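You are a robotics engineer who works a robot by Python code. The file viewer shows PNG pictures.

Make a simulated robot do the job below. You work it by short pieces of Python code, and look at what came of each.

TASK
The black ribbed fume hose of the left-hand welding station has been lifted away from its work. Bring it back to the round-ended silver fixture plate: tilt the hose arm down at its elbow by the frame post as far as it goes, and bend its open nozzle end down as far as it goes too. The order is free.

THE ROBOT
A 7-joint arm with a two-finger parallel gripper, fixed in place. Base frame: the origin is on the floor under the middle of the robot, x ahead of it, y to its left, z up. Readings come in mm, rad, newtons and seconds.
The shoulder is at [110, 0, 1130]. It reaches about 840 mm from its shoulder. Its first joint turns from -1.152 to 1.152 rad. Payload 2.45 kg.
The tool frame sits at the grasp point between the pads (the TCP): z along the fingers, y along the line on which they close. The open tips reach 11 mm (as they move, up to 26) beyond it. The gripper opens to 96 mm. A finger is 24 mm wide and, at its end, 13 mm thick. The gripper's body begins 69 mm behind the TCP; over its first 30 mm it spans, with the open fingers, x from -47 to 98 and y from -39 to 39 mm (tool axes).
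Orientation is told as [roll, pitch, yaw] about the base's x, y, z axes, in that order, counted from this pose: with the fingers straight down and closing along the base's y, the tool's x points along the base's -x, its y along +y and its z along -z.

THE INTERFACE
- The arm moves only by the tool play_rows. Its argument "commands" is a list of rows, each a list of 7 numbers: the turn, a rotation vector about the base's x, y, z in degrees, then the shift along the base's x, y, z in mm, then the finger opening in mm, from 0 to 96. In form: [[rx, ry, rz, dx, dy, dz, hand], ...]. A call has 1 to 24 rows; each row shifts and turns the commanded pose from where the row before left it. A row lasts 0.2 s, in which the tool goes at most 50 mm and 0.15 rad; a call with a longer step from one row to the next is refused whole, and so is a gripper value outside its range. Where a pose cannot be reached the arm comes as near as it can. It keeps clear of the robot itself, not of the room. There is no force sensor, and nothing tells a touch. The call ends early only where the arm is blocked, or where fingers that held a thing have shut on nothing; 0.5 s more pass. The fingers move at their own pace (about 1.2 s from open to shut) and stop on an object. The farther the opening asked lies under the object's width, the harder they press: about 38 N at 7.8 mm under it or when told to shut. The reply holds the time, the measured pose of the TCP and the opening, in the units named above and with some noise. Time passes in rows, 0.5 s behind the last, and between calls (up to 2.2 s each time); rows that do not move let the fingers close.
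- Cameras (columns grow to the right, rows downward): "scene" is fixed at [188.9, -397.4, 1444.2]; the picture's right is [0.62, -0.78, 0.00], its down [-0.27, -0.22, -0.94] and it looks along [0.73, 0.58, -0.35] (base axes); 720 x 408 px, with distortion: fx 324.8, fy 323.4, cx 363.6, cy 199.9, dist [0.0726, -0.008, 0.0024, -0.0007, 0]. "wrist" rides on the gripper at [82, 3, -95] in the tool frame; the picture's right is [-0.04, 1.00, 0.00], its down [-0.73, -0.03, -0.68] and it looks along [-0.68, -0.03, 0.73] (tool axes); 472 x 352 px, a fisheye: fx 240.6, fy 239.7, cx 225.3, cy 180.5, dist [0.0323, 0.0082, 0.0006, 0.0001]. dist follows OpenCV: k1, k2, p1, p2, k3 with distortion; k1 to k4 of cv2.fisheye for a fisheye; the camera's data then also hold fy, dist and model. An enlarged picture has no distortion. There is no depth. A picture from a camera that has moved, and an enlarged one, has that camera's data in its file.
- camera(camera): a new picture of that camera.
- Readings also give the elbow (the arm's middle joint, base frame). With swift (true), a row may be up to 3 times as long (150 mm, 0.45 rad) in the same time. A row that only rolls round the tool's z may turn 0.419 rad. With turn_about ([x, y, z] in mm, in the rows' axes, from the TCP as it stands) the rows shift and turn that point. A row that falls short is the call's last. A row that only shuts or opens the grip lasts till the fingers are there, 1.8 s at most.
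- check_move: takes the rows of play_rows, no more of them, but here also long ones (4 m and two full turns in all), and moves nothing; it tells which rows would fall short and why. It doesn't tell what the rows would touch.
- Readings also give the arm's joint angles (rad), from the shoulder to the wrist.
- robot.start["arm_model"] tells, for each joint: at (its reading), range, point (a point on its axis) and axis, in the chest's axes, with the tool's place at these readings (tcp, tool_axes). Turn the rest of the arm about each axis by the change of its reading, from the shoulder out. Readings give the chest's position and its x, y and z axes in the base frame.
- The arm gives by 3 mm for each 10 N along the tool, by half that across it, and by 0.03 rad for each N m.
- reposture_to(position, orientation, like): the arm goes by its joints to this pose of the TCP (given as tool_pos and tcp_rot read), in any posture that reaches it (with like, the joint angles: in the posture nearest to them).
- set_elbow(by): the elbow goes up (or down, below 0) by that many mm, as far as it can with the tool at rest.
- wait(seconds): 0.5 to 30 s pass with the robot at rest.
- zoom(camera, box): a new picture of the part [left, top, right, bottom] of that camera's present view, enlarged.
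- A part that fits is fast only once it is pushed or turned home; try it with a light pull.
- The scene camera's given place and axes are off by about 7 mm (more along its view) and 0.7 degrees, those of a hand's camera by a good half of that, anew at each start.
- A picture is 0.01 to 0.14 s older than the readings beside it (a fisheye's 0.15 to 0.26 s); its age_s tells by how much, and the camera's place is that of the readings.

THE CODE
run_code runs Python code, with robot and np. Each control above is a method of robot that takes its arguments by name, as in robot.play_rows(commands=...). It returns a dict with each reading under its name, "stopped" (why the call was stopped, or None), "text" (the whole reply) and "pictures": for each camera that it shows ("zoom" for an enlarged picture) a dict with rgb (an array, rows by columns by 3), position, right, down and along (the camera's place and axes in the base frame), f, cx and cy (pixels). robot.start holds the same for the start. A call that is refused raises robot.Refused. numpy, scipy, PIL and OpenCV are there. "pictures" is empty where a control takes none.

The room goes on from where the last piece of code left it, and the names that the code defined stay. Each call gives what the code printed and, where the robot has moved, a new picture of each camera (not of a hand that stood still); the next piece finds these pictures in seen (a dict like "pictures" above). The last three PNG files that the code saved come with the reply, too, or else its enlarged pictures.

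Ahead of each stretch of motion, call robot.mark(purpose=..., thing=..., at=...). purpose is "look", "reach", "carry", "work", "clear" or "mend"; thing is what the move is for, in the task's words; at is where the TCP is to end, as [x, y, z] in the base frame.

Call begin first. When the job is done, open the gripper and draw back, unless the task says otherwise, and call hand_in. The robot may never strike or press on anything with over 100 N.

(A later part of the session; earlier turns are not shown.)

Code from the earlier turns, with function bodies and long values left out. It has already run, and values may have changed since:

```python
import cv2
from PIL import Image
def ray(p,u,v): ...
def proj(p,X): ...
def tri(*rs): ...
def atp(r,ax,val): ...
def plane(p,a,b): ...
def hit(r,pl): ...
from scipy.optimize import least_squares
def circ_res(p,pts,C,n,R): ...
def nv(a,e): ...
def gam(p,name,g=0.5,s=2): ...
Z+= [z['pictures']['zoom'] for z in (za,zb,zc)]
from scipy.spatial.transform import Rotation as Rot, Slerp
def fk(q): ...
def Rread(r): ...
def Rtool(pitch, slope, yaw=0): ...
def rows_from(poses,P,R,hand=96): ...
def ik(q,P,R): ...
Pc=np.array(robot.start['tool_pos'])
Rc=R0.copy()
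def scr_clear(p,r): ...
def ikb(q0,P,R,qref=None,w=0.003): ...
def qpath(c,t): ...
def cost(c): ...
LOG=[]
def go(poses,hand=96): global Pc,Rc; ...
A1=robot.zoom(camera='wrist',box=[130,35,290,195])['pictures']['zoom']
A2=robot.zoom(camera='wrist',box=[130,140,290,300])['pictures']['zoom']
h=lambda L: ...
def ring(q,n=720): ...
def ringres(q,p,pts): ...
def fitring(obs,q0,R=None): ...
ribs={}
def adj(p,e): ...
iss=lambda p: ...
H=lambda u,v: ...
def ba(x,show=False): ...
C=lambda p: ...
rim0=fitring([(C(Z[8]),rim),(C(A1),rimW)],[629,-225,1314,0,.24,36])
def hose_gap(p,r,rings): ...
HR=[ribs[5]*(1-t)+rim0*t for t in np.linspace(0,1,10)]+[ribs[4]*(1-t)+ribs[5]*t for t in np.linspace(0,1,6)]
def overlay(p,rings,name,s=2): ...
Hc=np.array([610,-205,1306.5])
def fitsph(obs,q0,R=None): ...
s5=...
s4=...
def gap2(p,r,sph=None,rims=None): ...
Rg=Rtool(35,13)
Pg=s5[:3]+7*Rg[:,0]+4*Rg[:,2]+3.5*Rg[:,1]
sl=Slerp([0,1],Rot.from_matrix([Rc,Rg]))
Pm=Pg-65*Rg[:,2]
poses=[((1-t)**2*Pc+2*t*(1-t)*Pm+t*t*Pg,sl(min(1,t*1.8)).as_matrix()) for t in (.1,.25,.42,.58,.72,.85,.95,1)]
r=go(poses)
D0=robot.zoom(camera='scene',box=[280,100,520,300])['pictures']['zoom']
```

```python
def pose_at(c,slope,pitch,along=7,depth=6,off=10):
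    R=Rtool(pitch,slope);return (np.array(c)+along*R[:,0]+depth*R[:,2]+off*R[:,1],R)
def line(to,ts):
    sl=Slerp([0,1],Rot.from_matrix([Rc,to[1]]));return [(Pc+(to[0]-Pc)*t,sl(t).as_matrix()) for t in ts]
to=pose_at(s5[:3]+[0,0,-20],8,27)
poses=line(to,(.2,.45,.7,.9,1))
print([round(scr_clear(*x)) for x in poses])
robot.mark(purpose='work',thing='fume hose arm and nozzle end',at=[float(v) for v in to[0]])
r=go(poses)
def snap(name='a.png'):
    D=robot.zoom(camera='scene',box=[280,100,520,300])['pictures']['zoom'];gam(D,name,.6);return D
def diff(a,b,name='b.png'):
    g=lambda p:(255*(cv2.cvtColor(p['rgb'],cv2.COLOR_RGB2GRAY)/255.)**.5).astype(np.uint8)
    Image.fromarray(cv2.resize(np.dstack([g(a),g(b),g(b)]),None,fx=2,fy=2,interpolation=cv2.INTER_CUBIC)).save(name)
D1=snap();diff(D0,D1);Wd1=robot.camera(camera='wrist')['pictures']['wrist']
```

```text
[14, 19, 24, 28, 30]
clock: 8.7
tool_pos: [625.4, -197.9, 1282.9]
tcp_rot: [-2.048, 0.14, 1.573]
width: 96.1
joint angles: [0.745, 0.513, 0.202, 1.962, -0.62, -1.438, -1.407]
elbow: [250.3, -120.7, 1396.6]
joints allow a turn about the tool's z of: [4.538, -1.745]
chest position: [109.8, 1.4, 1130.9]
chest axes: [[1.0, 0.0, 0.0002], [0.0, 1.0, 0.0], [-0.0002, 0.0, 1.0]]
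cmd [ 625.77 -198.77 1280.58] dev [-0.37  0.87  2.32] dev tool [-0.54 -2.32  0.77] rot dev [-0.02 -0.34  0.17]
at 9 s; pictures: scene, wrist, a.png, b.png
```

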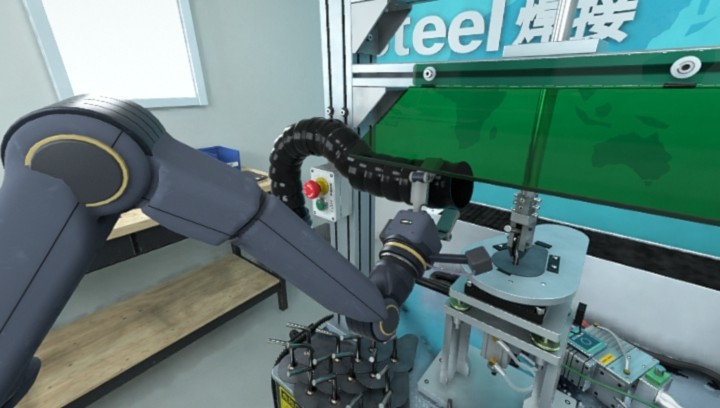

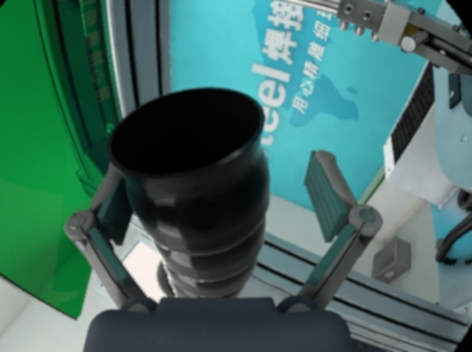

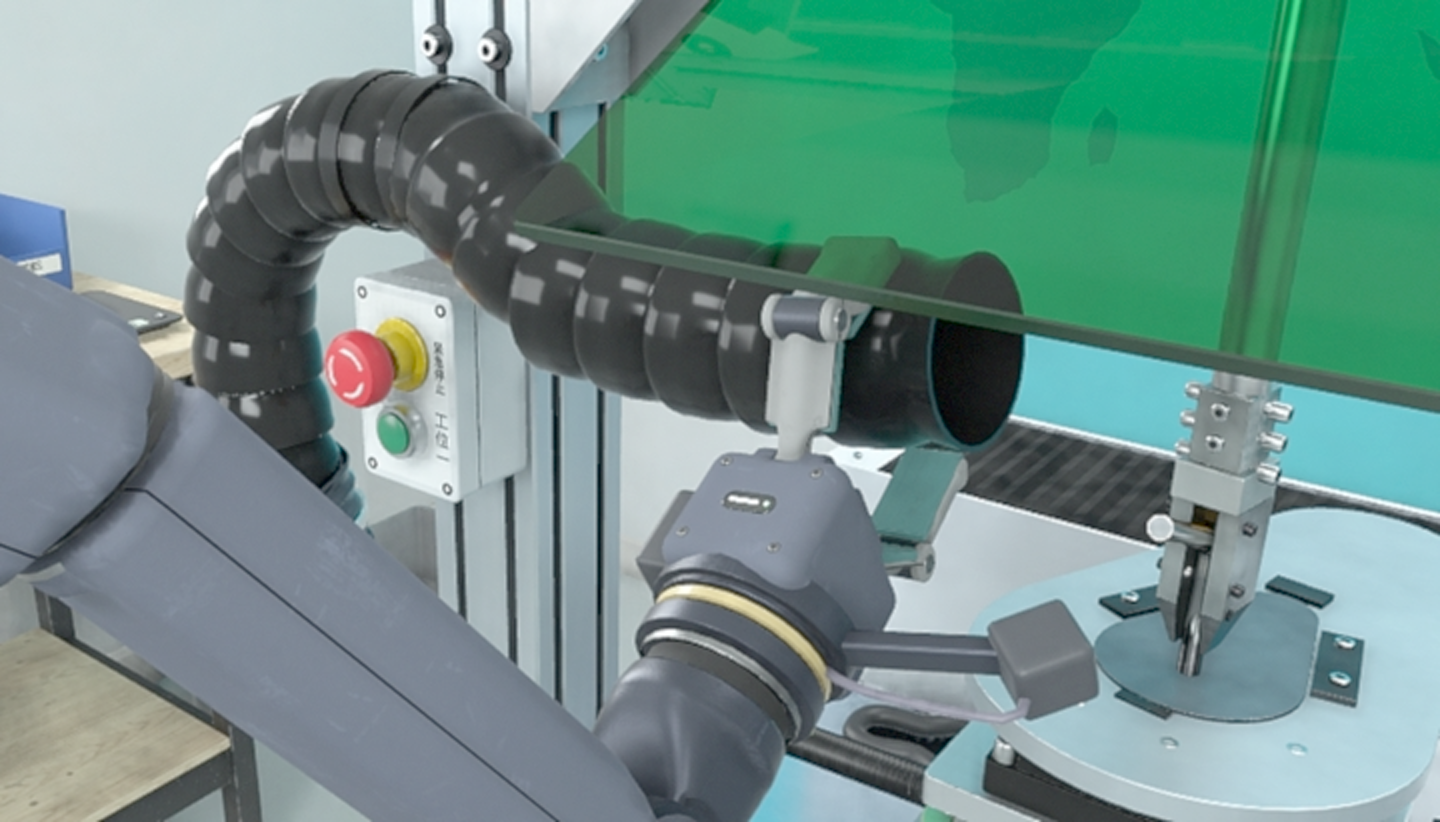

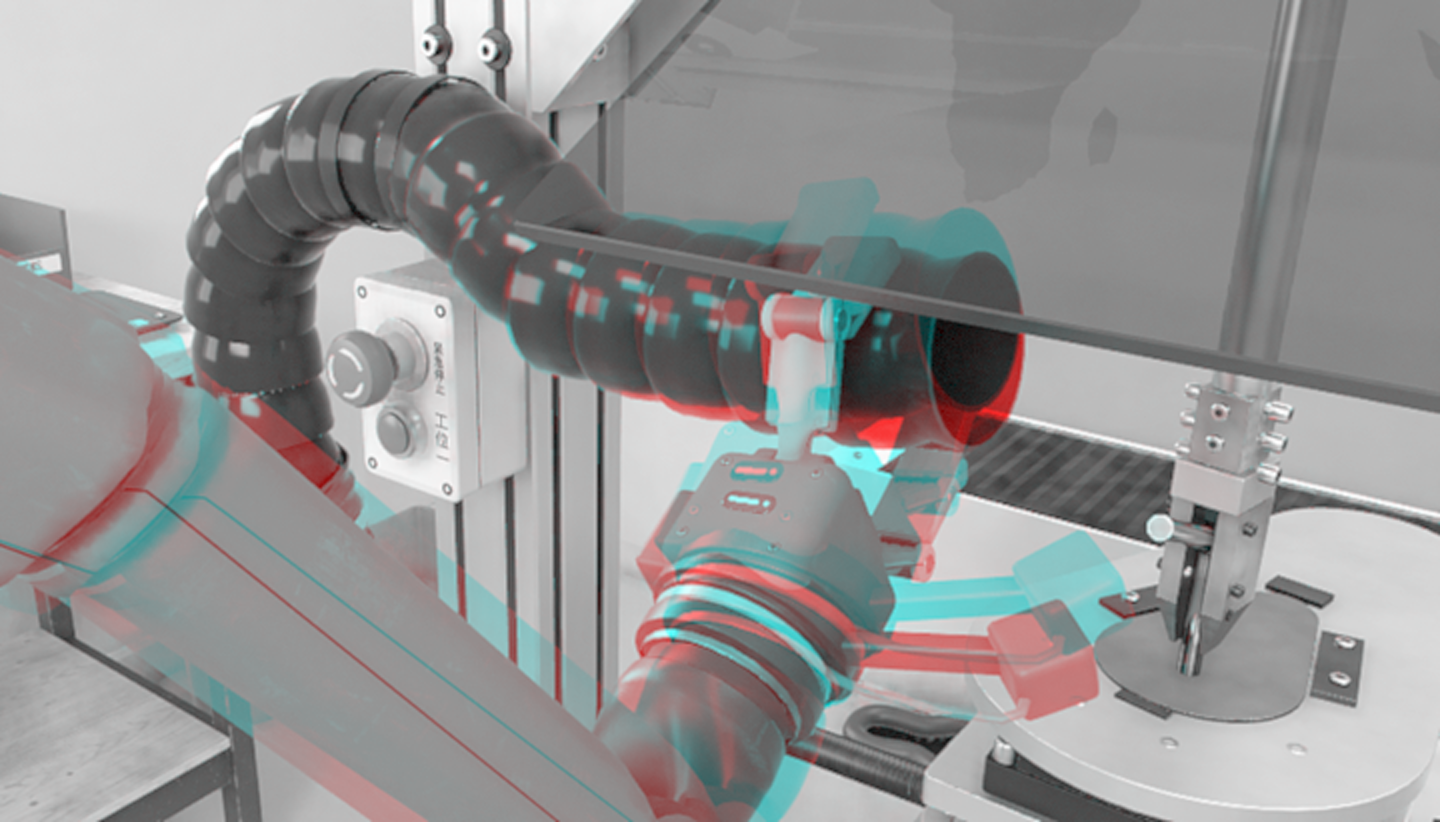

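```python
E1=robot.zoom(camera='scene',box=[400,140,500,225])['pictures']['zoom'];gam(E1,'a.png')
F1=robot.zoom(camera='wrist',box=[90,60,290,260])['pictures']['zoom'];gam(F1,'b.png')
G1=robot.zoom(camera='scene',box=[260,100,380,200])['pictures']['zoom'];diff(Z[11],G1,'c.png')
```

```text
at 9 s; pictures: a.png, b.png, c.png
```

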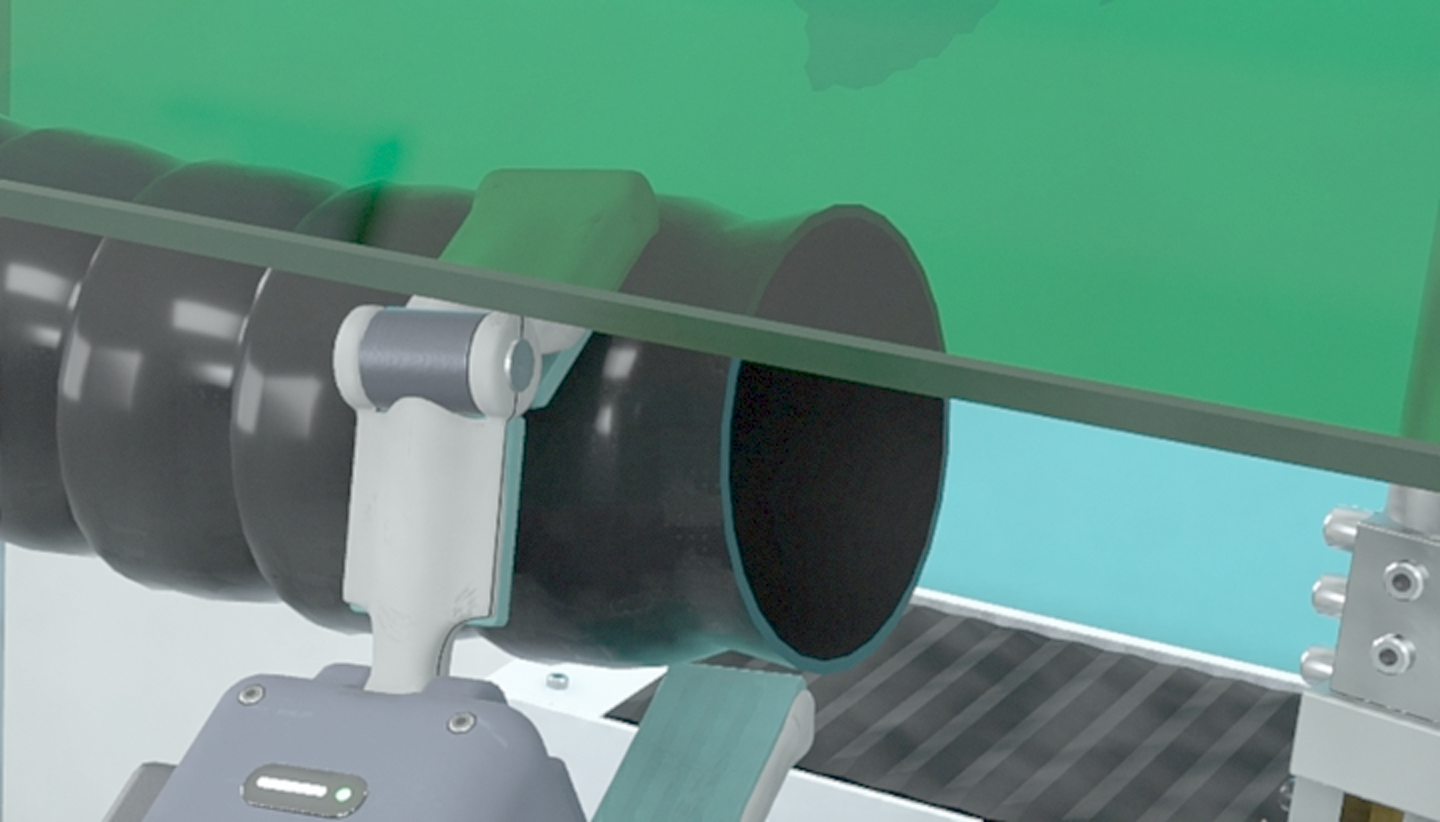

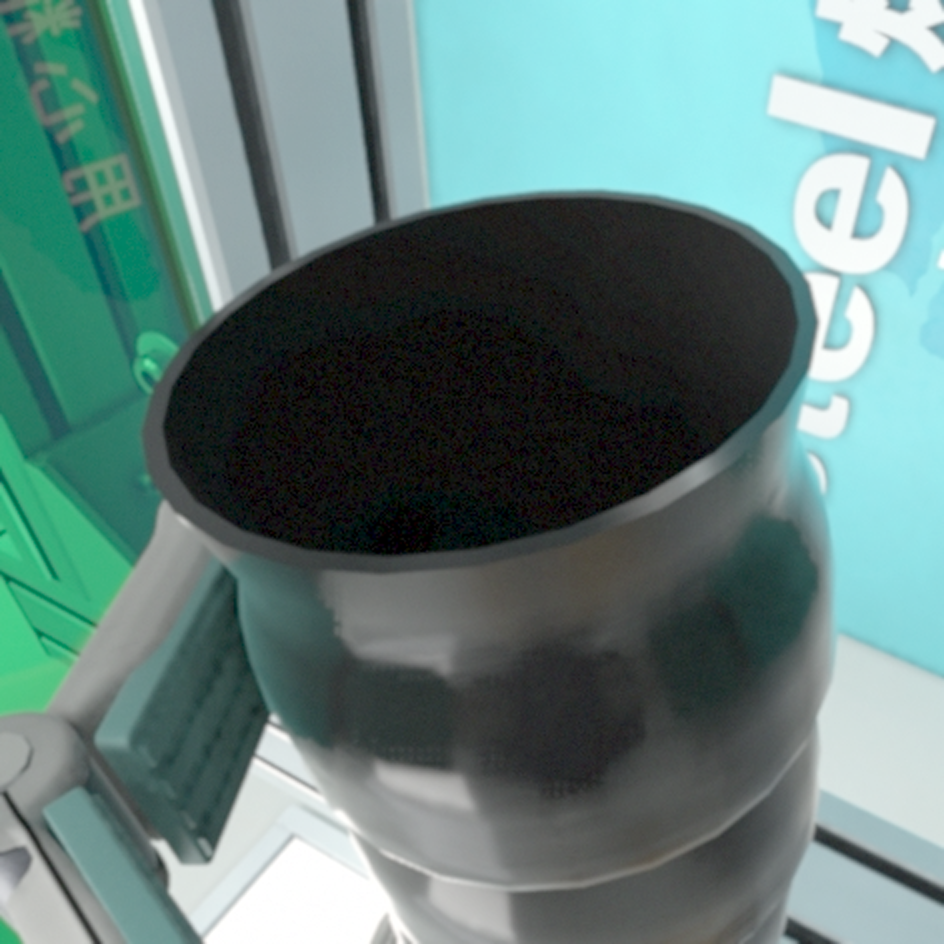

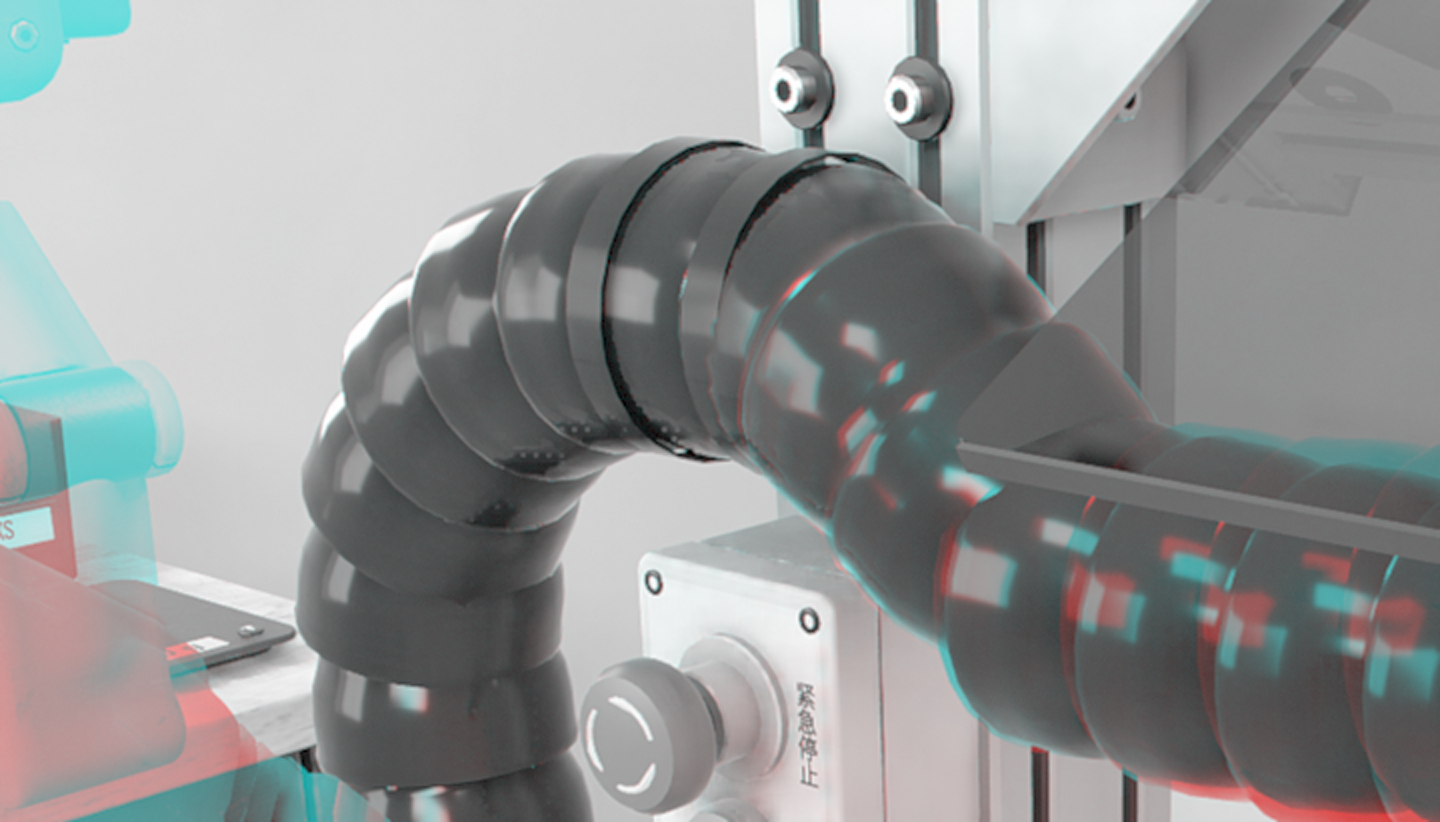

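```python
rim1=fitring([(C(E1),h([(850,205),(900,237),(935,315),(948,430),(930,560),(885,645),(825,673),(770,645),(735,570),(722,470),(730,370),(765,275),(805,222)])),
(C(F1),h([(142,440),(165,370),(240,293),(350,233),(480,198),(610,190),(720,210),(795,262),(815,335),(780,415),(700,485),(580,538),(460,566),(340,569),(230,547),(165,498)]))],rim0)
print(rim1[:3]-rim0[:3],np.degrees(rim1-rim0)[3:5])
s5b=fitsph([(E1,h([(670,196),(600,667),(530,657)])),(F1,h([(240,600),(262,690),(833,570),(836,650),(815,480)]))],s5,R=38)
```

```text
[ 618.72 -231.81 1300.34] az,el [-4.49 10.27] R 35.2 rms 0.87
[  7.25  -1.91 -16.21] [ 0.14 -4.55]
[ 621.05 -194.74 1292.92   37.87] 0.87
at 9 s; pictures: none, as the robot has not moved
```

```python
K=np.array([625,-41,1288.])
def arc(cen,angs,axis=(1,-.02,0)):
    a=np.array(axis,float);a/=np.linalg.norm(a);out=[]
    for g in angs:
        M=Rot.from_rotvec(a*g,degrees=True).as_matrix();out.append((cen+M@(Pc-cen),M@Rc))
    return out
poses=arc(K,[1.5,4,7,10,13,16,18.5,20])
print(poses[-1][0],robot.check_move(commands=rows_from(arc(K,np.arange(5,66,5)),Pc,Rc))['text'])
robot.mark(purpose='work',thing='nozzle end of the fume hose',at=[float(v) for v in poses[-1][0]])
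r=go(poses)
D2=snap();diff(D1,D2)
```

```text
[ 626.01 -186.73 1227.08] every row is in reach
clock: 10.7
tool_pos: [626.6, -185.7, 1227.9]
tcp_rot: [-2.053, -0.209, 1.571]
width: 96.1
joint angles: [0.723, 0.614, 0.304, 2.072, -0.401, -1.536, -1.316]
elbow: [269.9, -132.0, 1375.3]
joints allow a turn about the tool's z of: [4.538, -3.665]
chest position: [109.9, 1.4, 1130.9]
chest axes: [[1.0, 0.0, 0.0001], [0.0, 1.0, 0.0], [-0.0001, 0.0, 1.0]]
cmd [ 626.01 -186.73 1227.08] dev [0.59 1.03 0.82] dev tool [-1.17 -0.25  0.79] rot dev [-0.02 -0.22 -0.05]
at 11 s; pictures: scene, wrist, a.png, b.png
```

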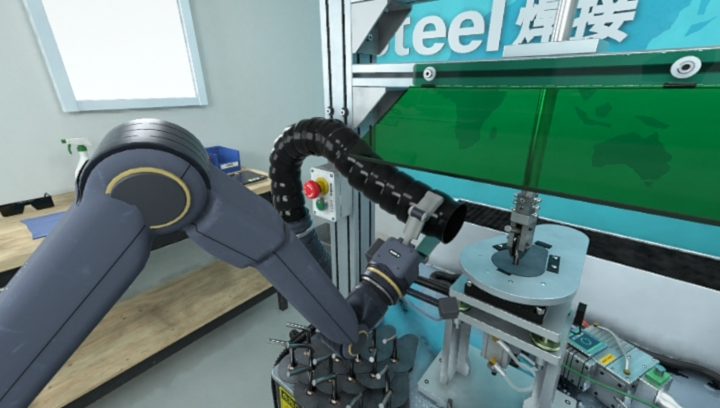

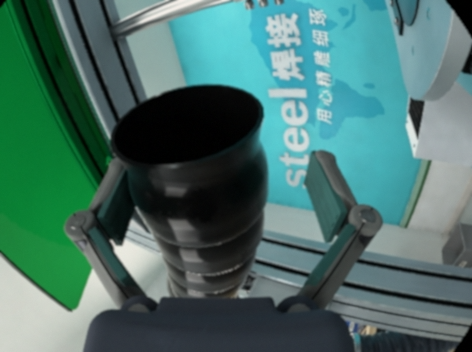

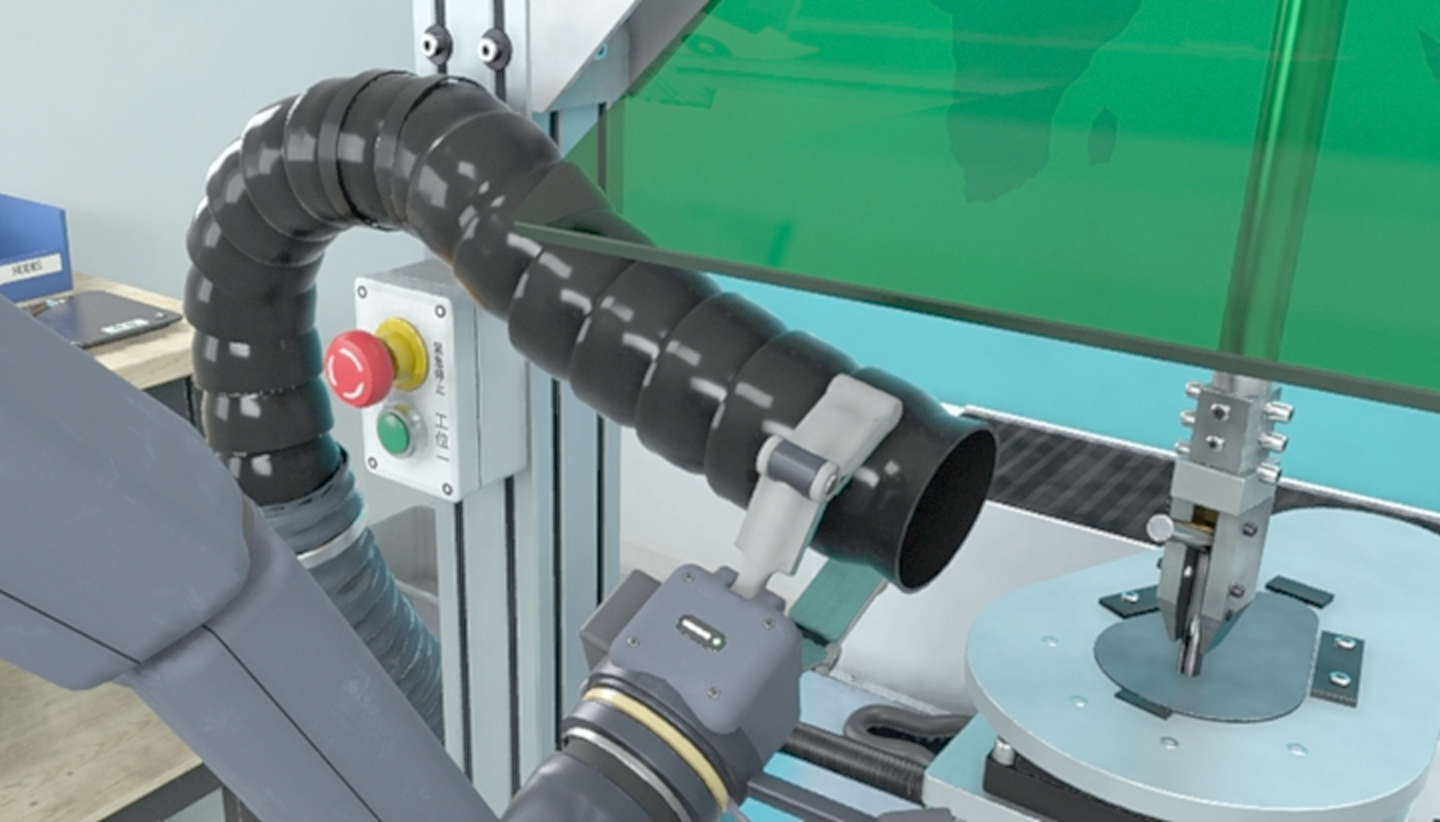

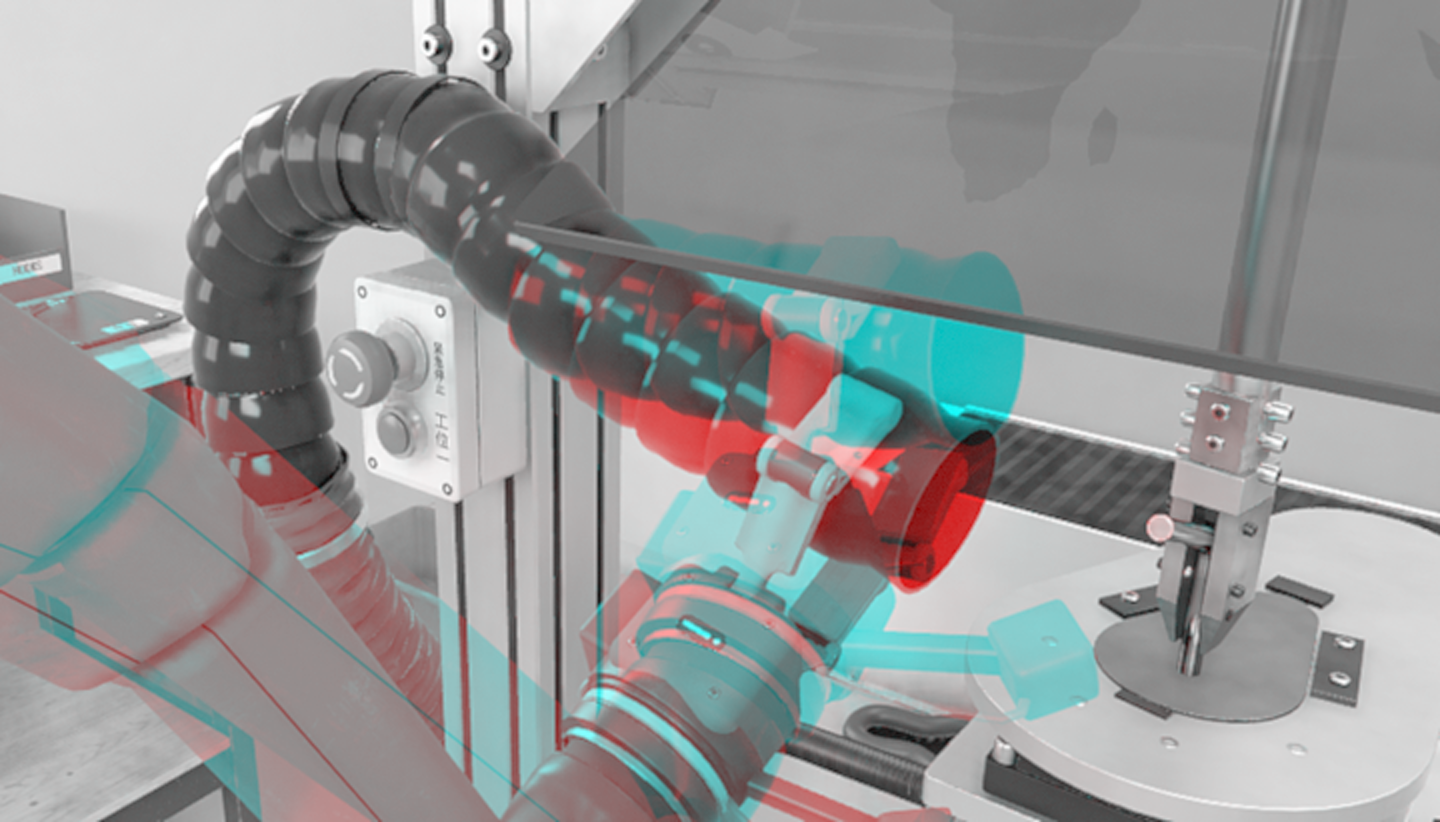

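```python
print('post foot',atp(ray(C(Z[13]),213,257),0,684))
poses=arc(K,[1.5,4,7,10,12,13])
robot.mark(purpose='work',thing='nozzle end of the fume hose',at=[float(v) for v in poses[-1][0]])
r=go(poses)
D3=snap();diff(D2,D3)
```

```text
post foot [684.    20.23 831.86]
clock: 12.3
tool_pos: [627.3, -169.4, 1197.0]
tcp_rot: [-2.051, -0.436, 1.573]
width: 96.1
joint angles: [0.721, 0.682, 0.414, 2.129, -0.265, -1.587, -1.255]
elbow: [285.9, -137.2, 1364.0]
joints allow a turn about the tool's z of: [4.538, -3.665]
chest position: [109.9, 1.4, 1130.9]
chest axes: [[1.0, 0.0, 0.0001], [0.0, 1.0, 0.0], [-0.0001, 0.0, 1.0]]
cmd [ 626.36 -169.29 1195.87] dev [ 0.94 -0.11  1.13] dev tool [-0.38 -0.51  1.33] rot dev [-0.01  0.16  0.09]
at 12 s; pictures: scene, wrist, a.png, b.png
```

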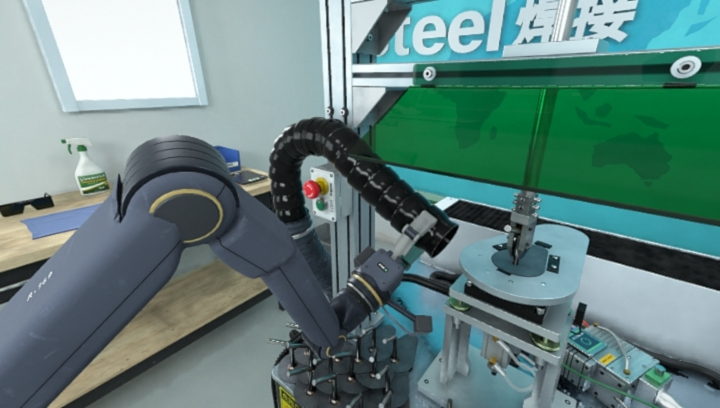

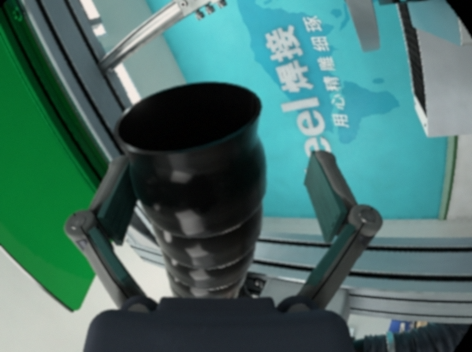

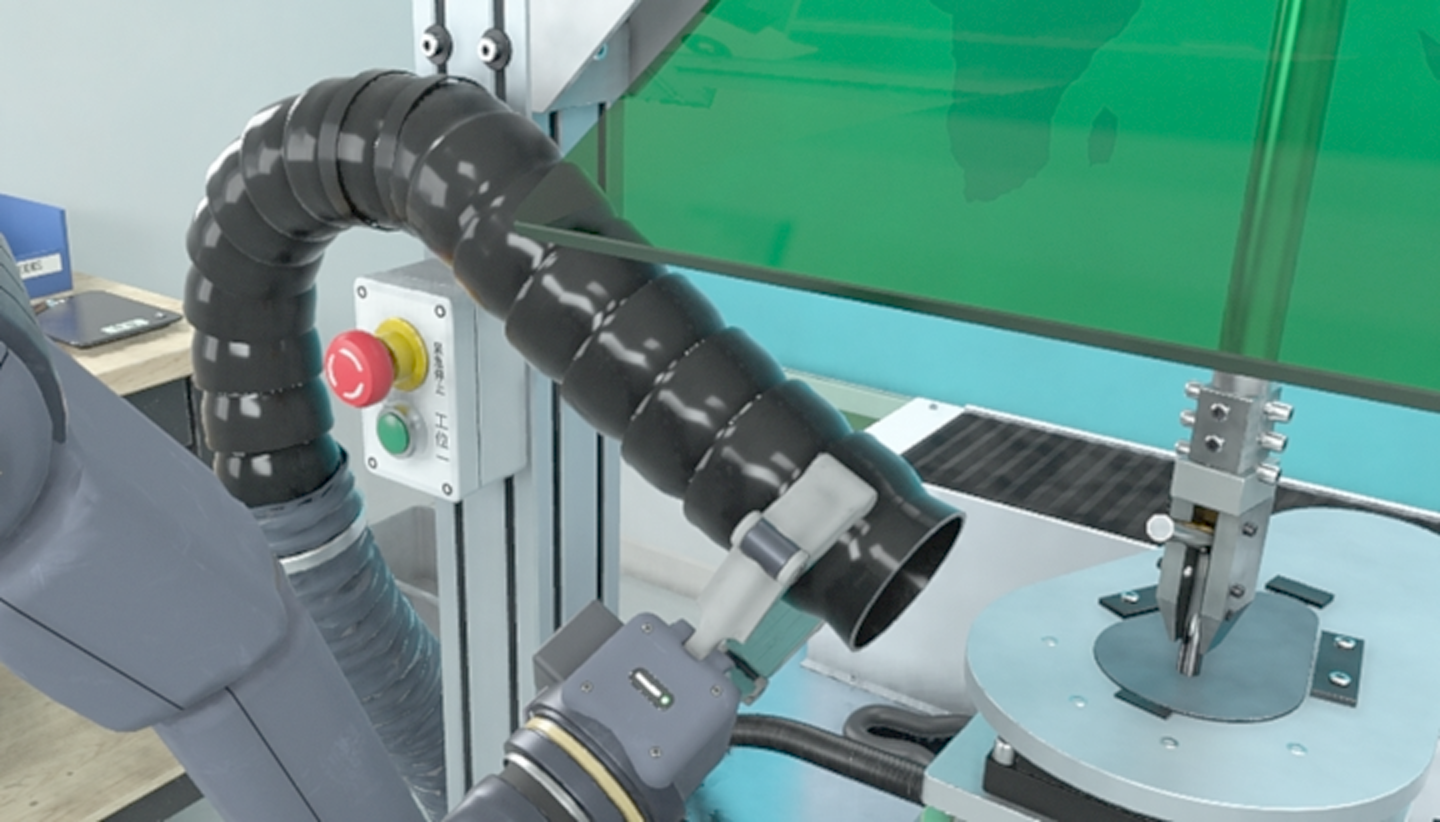

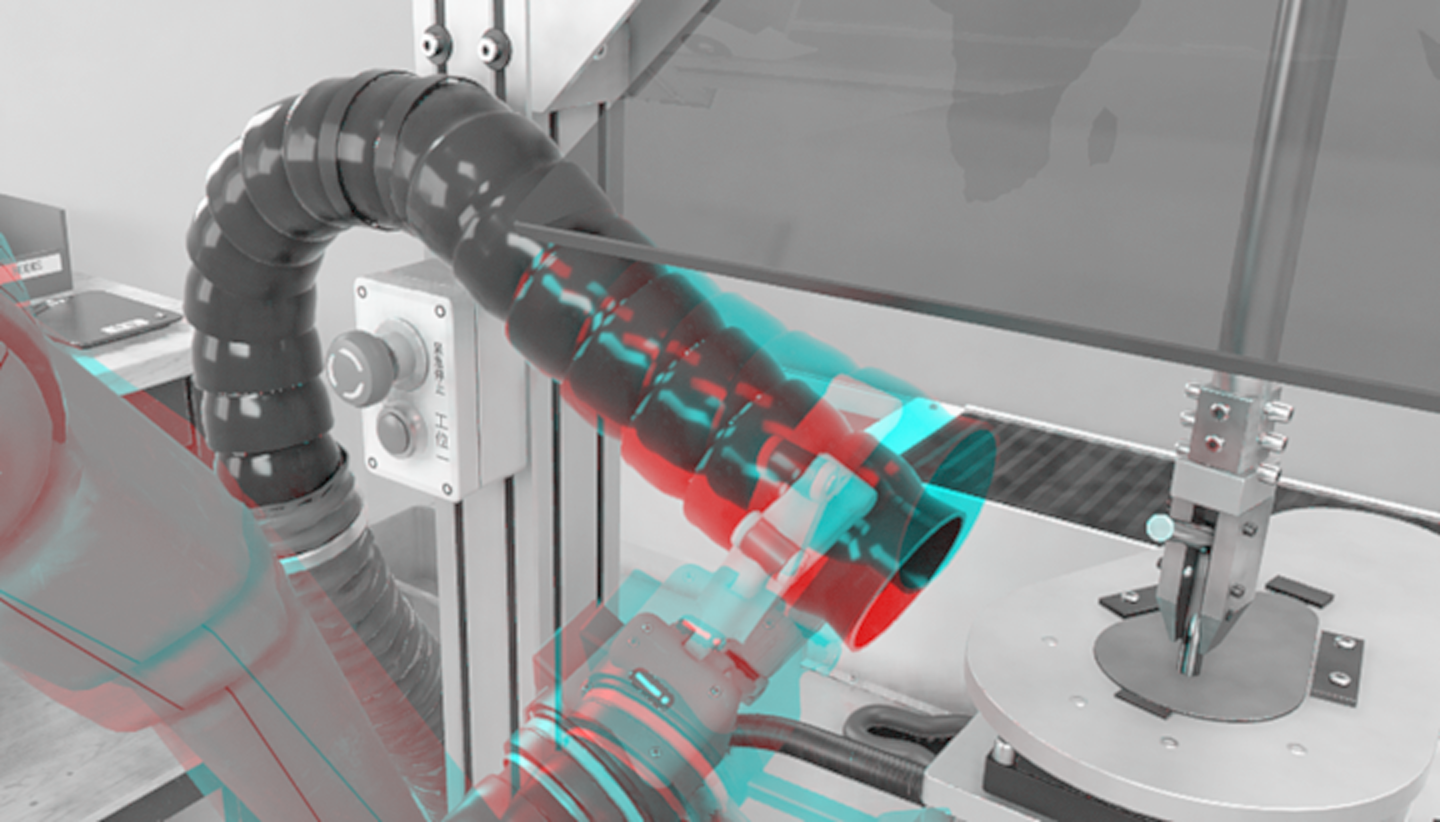

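```python
E3=robot.zoom(camera='scene',box=[380,185,480,270])['pictures']['zoom'];gam(E3,'a.png')
F3=robot.zoom(camera='wrist',box=[90,60,290,260])['pictures']['zoom'];gam(F3,'b.png')
```

```text
at 12 s; pictures: a.png, b.png
```

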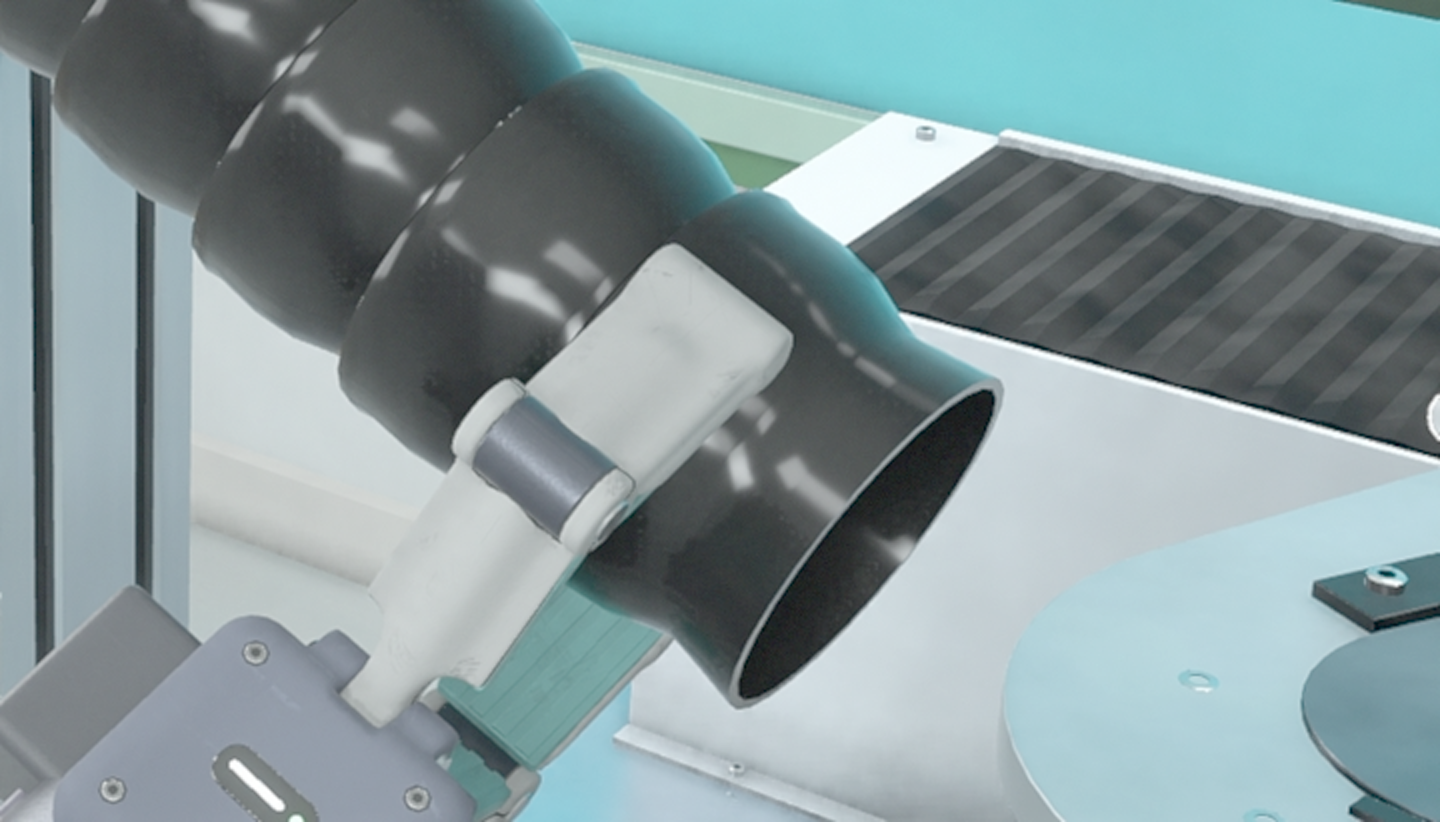

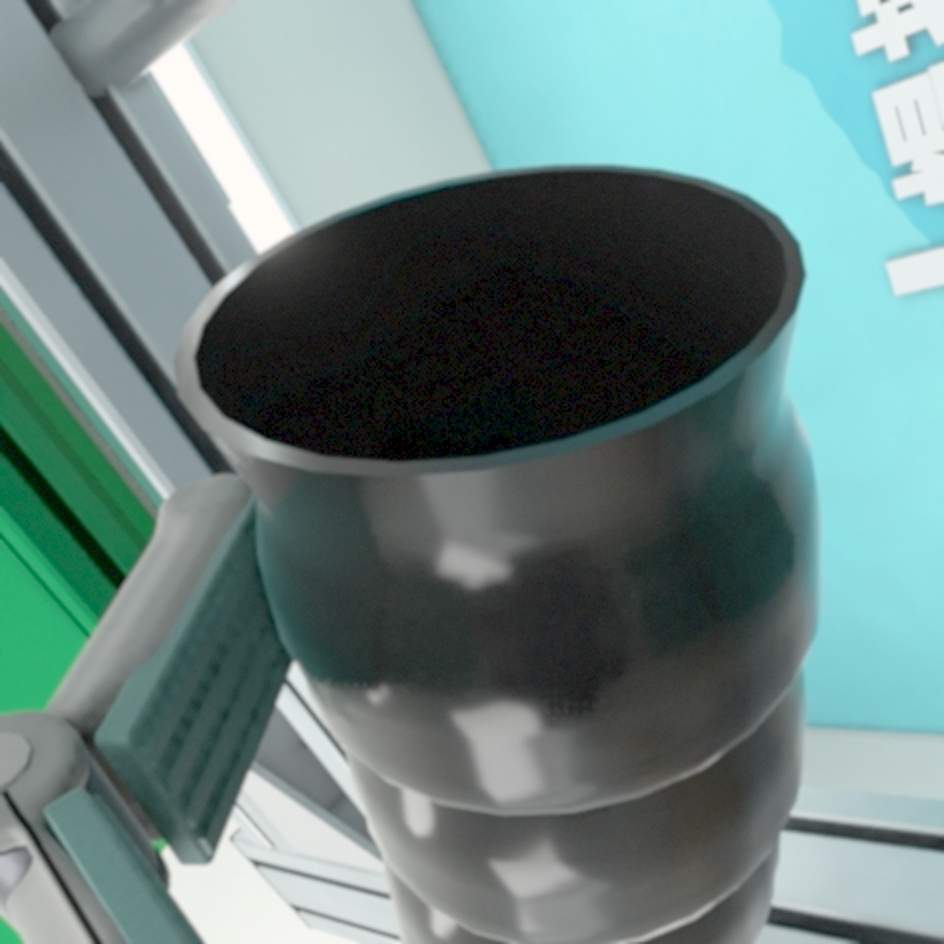

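```python
rim3=fitring([(C(E3),h([(988,377),(1003,392),(992,435),(955,500),(905,567),(840,640),(780,692),(742,708),(730,692),(750,640),(795,565),(860,485),(920,422),(960,389)])),
(C(F3),h([(176,365),(195,310),(280,238),(390,194),(500,170),(620,167),(720,184),(785,222),(805,270),(785,325),(720,385),(620,437),(500,467),(390,474),(280,463),(205,425)]))],[625,-205,1195,0,-.4,35])
s5c=fitsph([(E3,h([(830,232),(870,270),(590,598),(630,616)])),(F3,h([(257,540),(275,630),(820,530),(819,600),(806,440)]))],[625,-170,1210,38],R=38)
Pm_,Rm_=np.array(r['tool_pos']),Rread(r)
print('bulge in tool',(s5c[:3]-Pm_)@Rm_,'rim in tool',(rim3[:3]-Pm_)@Rm_,'axis',nv(*rim3[3:5])@Rm_)
r1=LOG[2][2];print('before',(s5b[:3]-r1['tool_pos'])@Rread(r1),(rim1[:3]-r1['tool_pos'])@Rread(r1),nv(*rim1[3:5])@Rread(r1))
def f(x):
    a=np.array([np.cos(x[0]),np.sin(x[0]),0]);M=Rot.from_rotvec(a*x[1]).as_matrix();k=np.array([625,x[2],x[3]])
    return np.r_[k+M@(rim1[:3]-k)-rim3[:3],k+M@(s5b[:3]-k)-s5c[:3],60*(M@nv(*rim1[3:5])-nv(*rim3[3:5]))]
so=least_squares(f,[0,.6,-41,1288]);print(np.degrees(so.x[:2]),so.x[2:],so.fun)
```

```text
[ 629.68 -210.11 1198.73] az,el [ -3.05 -22.2 ] R 35.7 rms 0.59
[ 629.95 -174.66 1212.62   37.88] 0.36
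bulge in tool [ -1.82 -13.31   9.91] rim in tool [ 36.17 -15.58  10.7 ] axis [ 1.   -0.07 -0.02]
before [ -1.74 -11.2    0.91] [ 36.   -14.24  -0.24] [ 1.   -0.07 -0.05]
[-25.49  34.93] [ -42.74 1287.92] [-0.58  0.06  0.12  0.64 -0.08 -0.12 -0.03  0.05 -0.11]
at 12 s; pictures: none, as the robot has not moved
```

```python
K=np.array([625,-42.7,1287.9]);AX=np.array([np.cos(so.x[0]),np.sin(so.x[0]),0])
def arc2(cen,ax,steps):
    out=[]
    for g,sh in steps:
        M=Rot.from_rotvec(ax*g,degrees=True).as_matrix();out.append((cen+M@(Pc+Rc@np.array(sh,float)-cen),M@Rc))
    return out
poses=arc2(K,AX,[(0,(5,-3,4)),(0,(18,-4,12)),(0.3,(29,-3,17)),(2.5,(31,-1,18)),(5,(31,0,18)),(6.5,(31,0,18))])
robot.mark(purpose='work',thing='fume hose arm and nozzle end',at=[float(v) for v in poses[-1][0]])
r=go(poses)
D4=snap();diff(D3,D4)
```

```text
clock: 13.8
tool_pos: [647.2, -193.8, 1182.6]
tcp_rot: [-2.115, -0.525, 1.596]
width: 96.1
joint angles: [0.721, 0.791, 0.417, 2.005, -0.258, -1.595, -1.185]
elbow: [301.4, -155.4, 1339.8]
joints allow a turn about the tool's z of: [4.538, -3.665]
chest position: [109.7, 1.3, 1130.9]
chest axes: [[1.0, 0.0, 0.0003], [0.0, 1.0, 0.0001], [-0.0003, -0.0001, 1.0]]
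cmd [ 647.48 -190.14 1175.66] dev [-0.28 -3.66  6.94] dev tool [-0.42 -6.91  3.69] rot dev [-0.73 -0.22 -0.31]
at 14 s; pictures: scene, wrist, a.png, b.png
```

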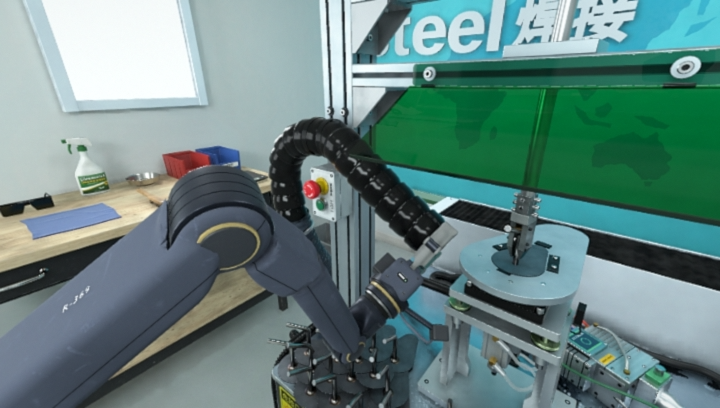

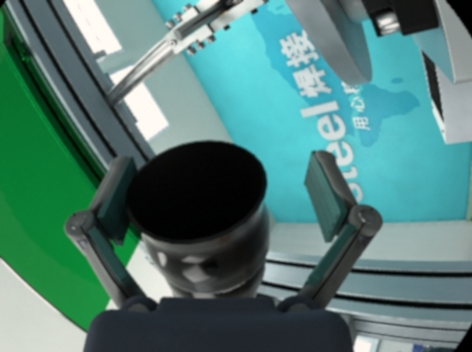

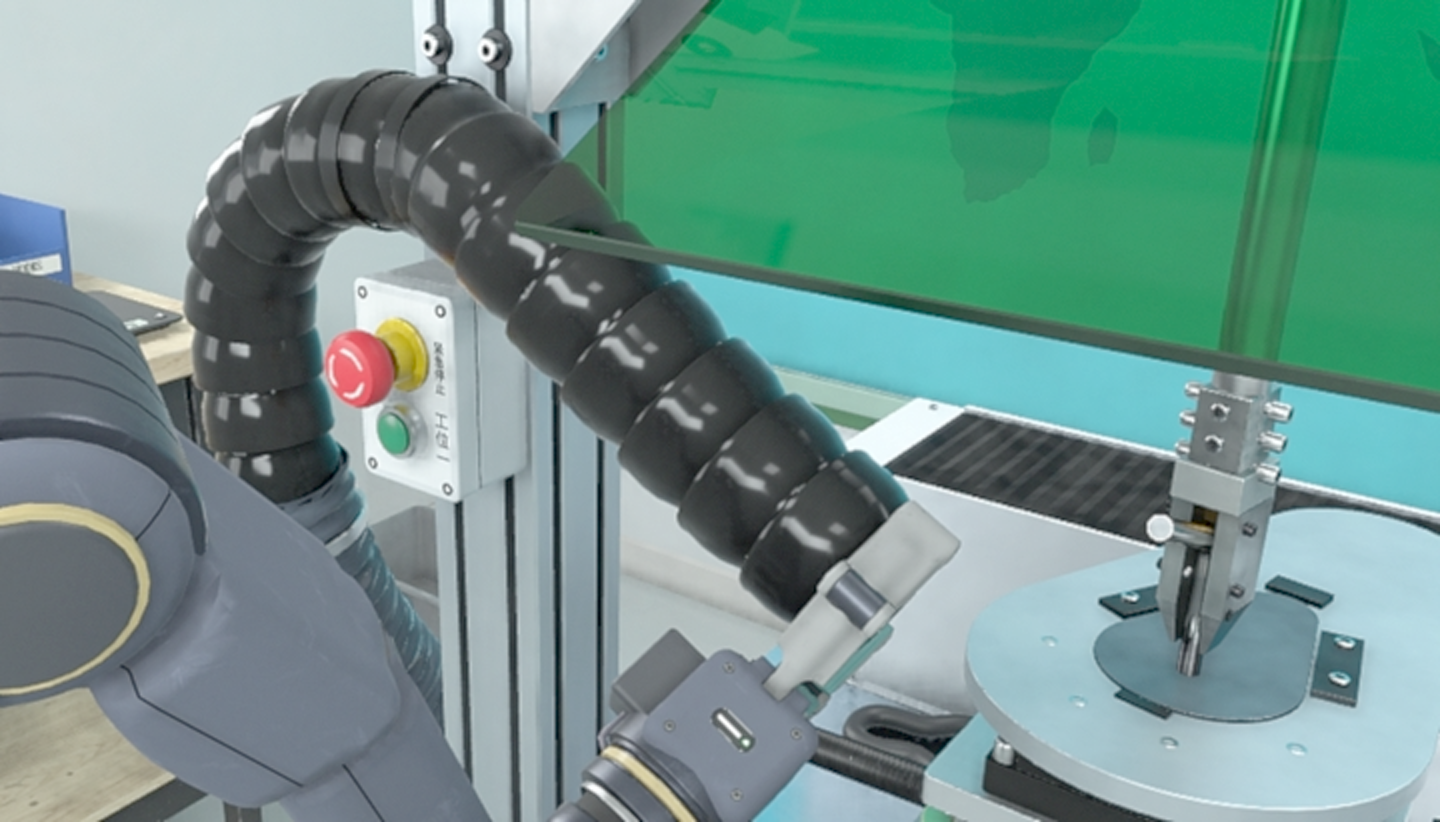

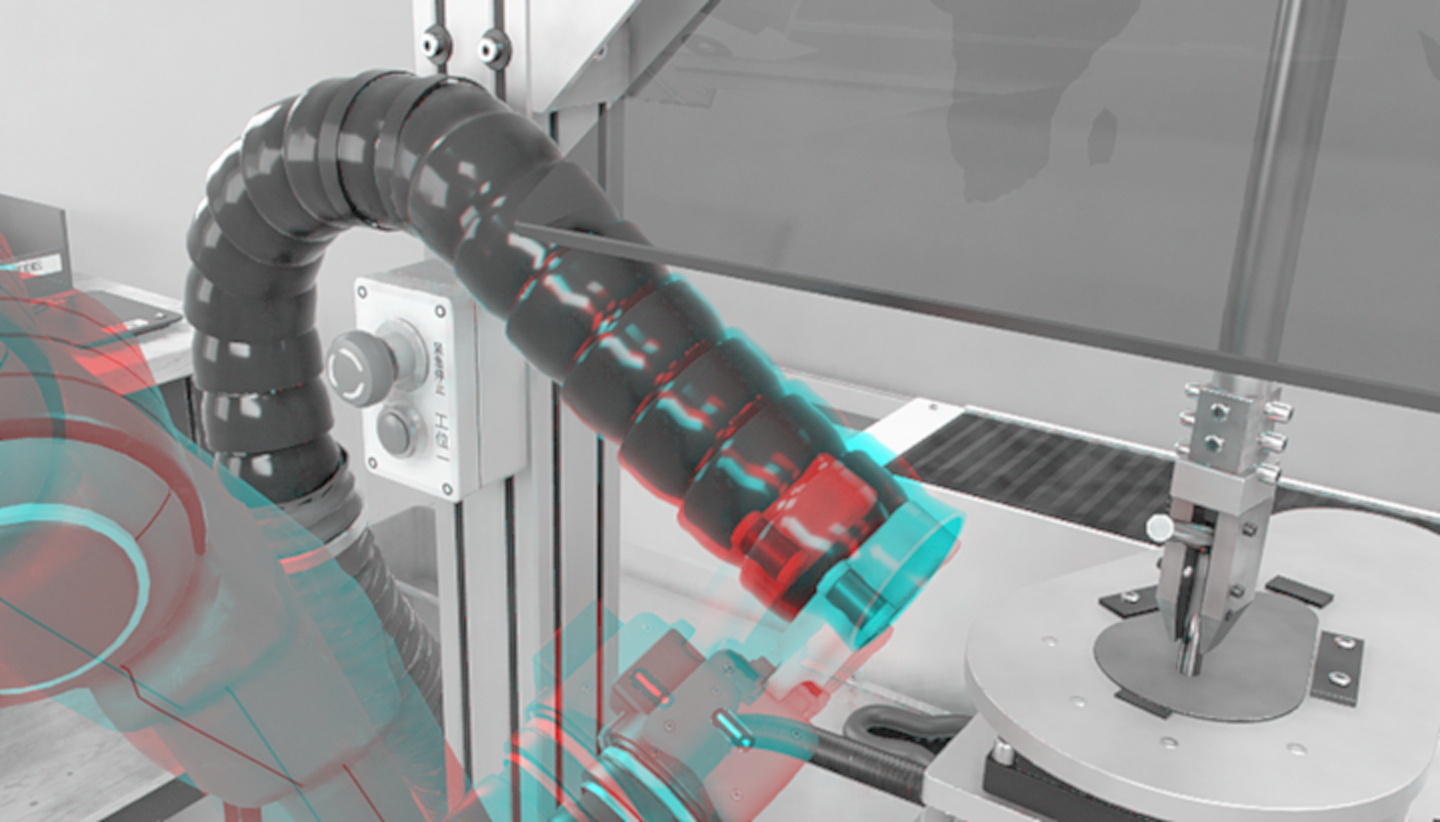

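```python
E4=robot.zoom(camera='scene',box=[380,185,480,270])['pictures']['zoom'];gam(E4,'a.png')
F4=robot.zoom(camera='wrist',box=[95,110,295,310])['pictures']['zoom'];gam(F4,'b.png')
G4=robot.zoom(camera='scene',box=[260,100,380,200])['pictures']['zoom'];diff(G1,G4,'c.png')
```

```text
at 14 s; pictures: a.png, b.png, c.png
```

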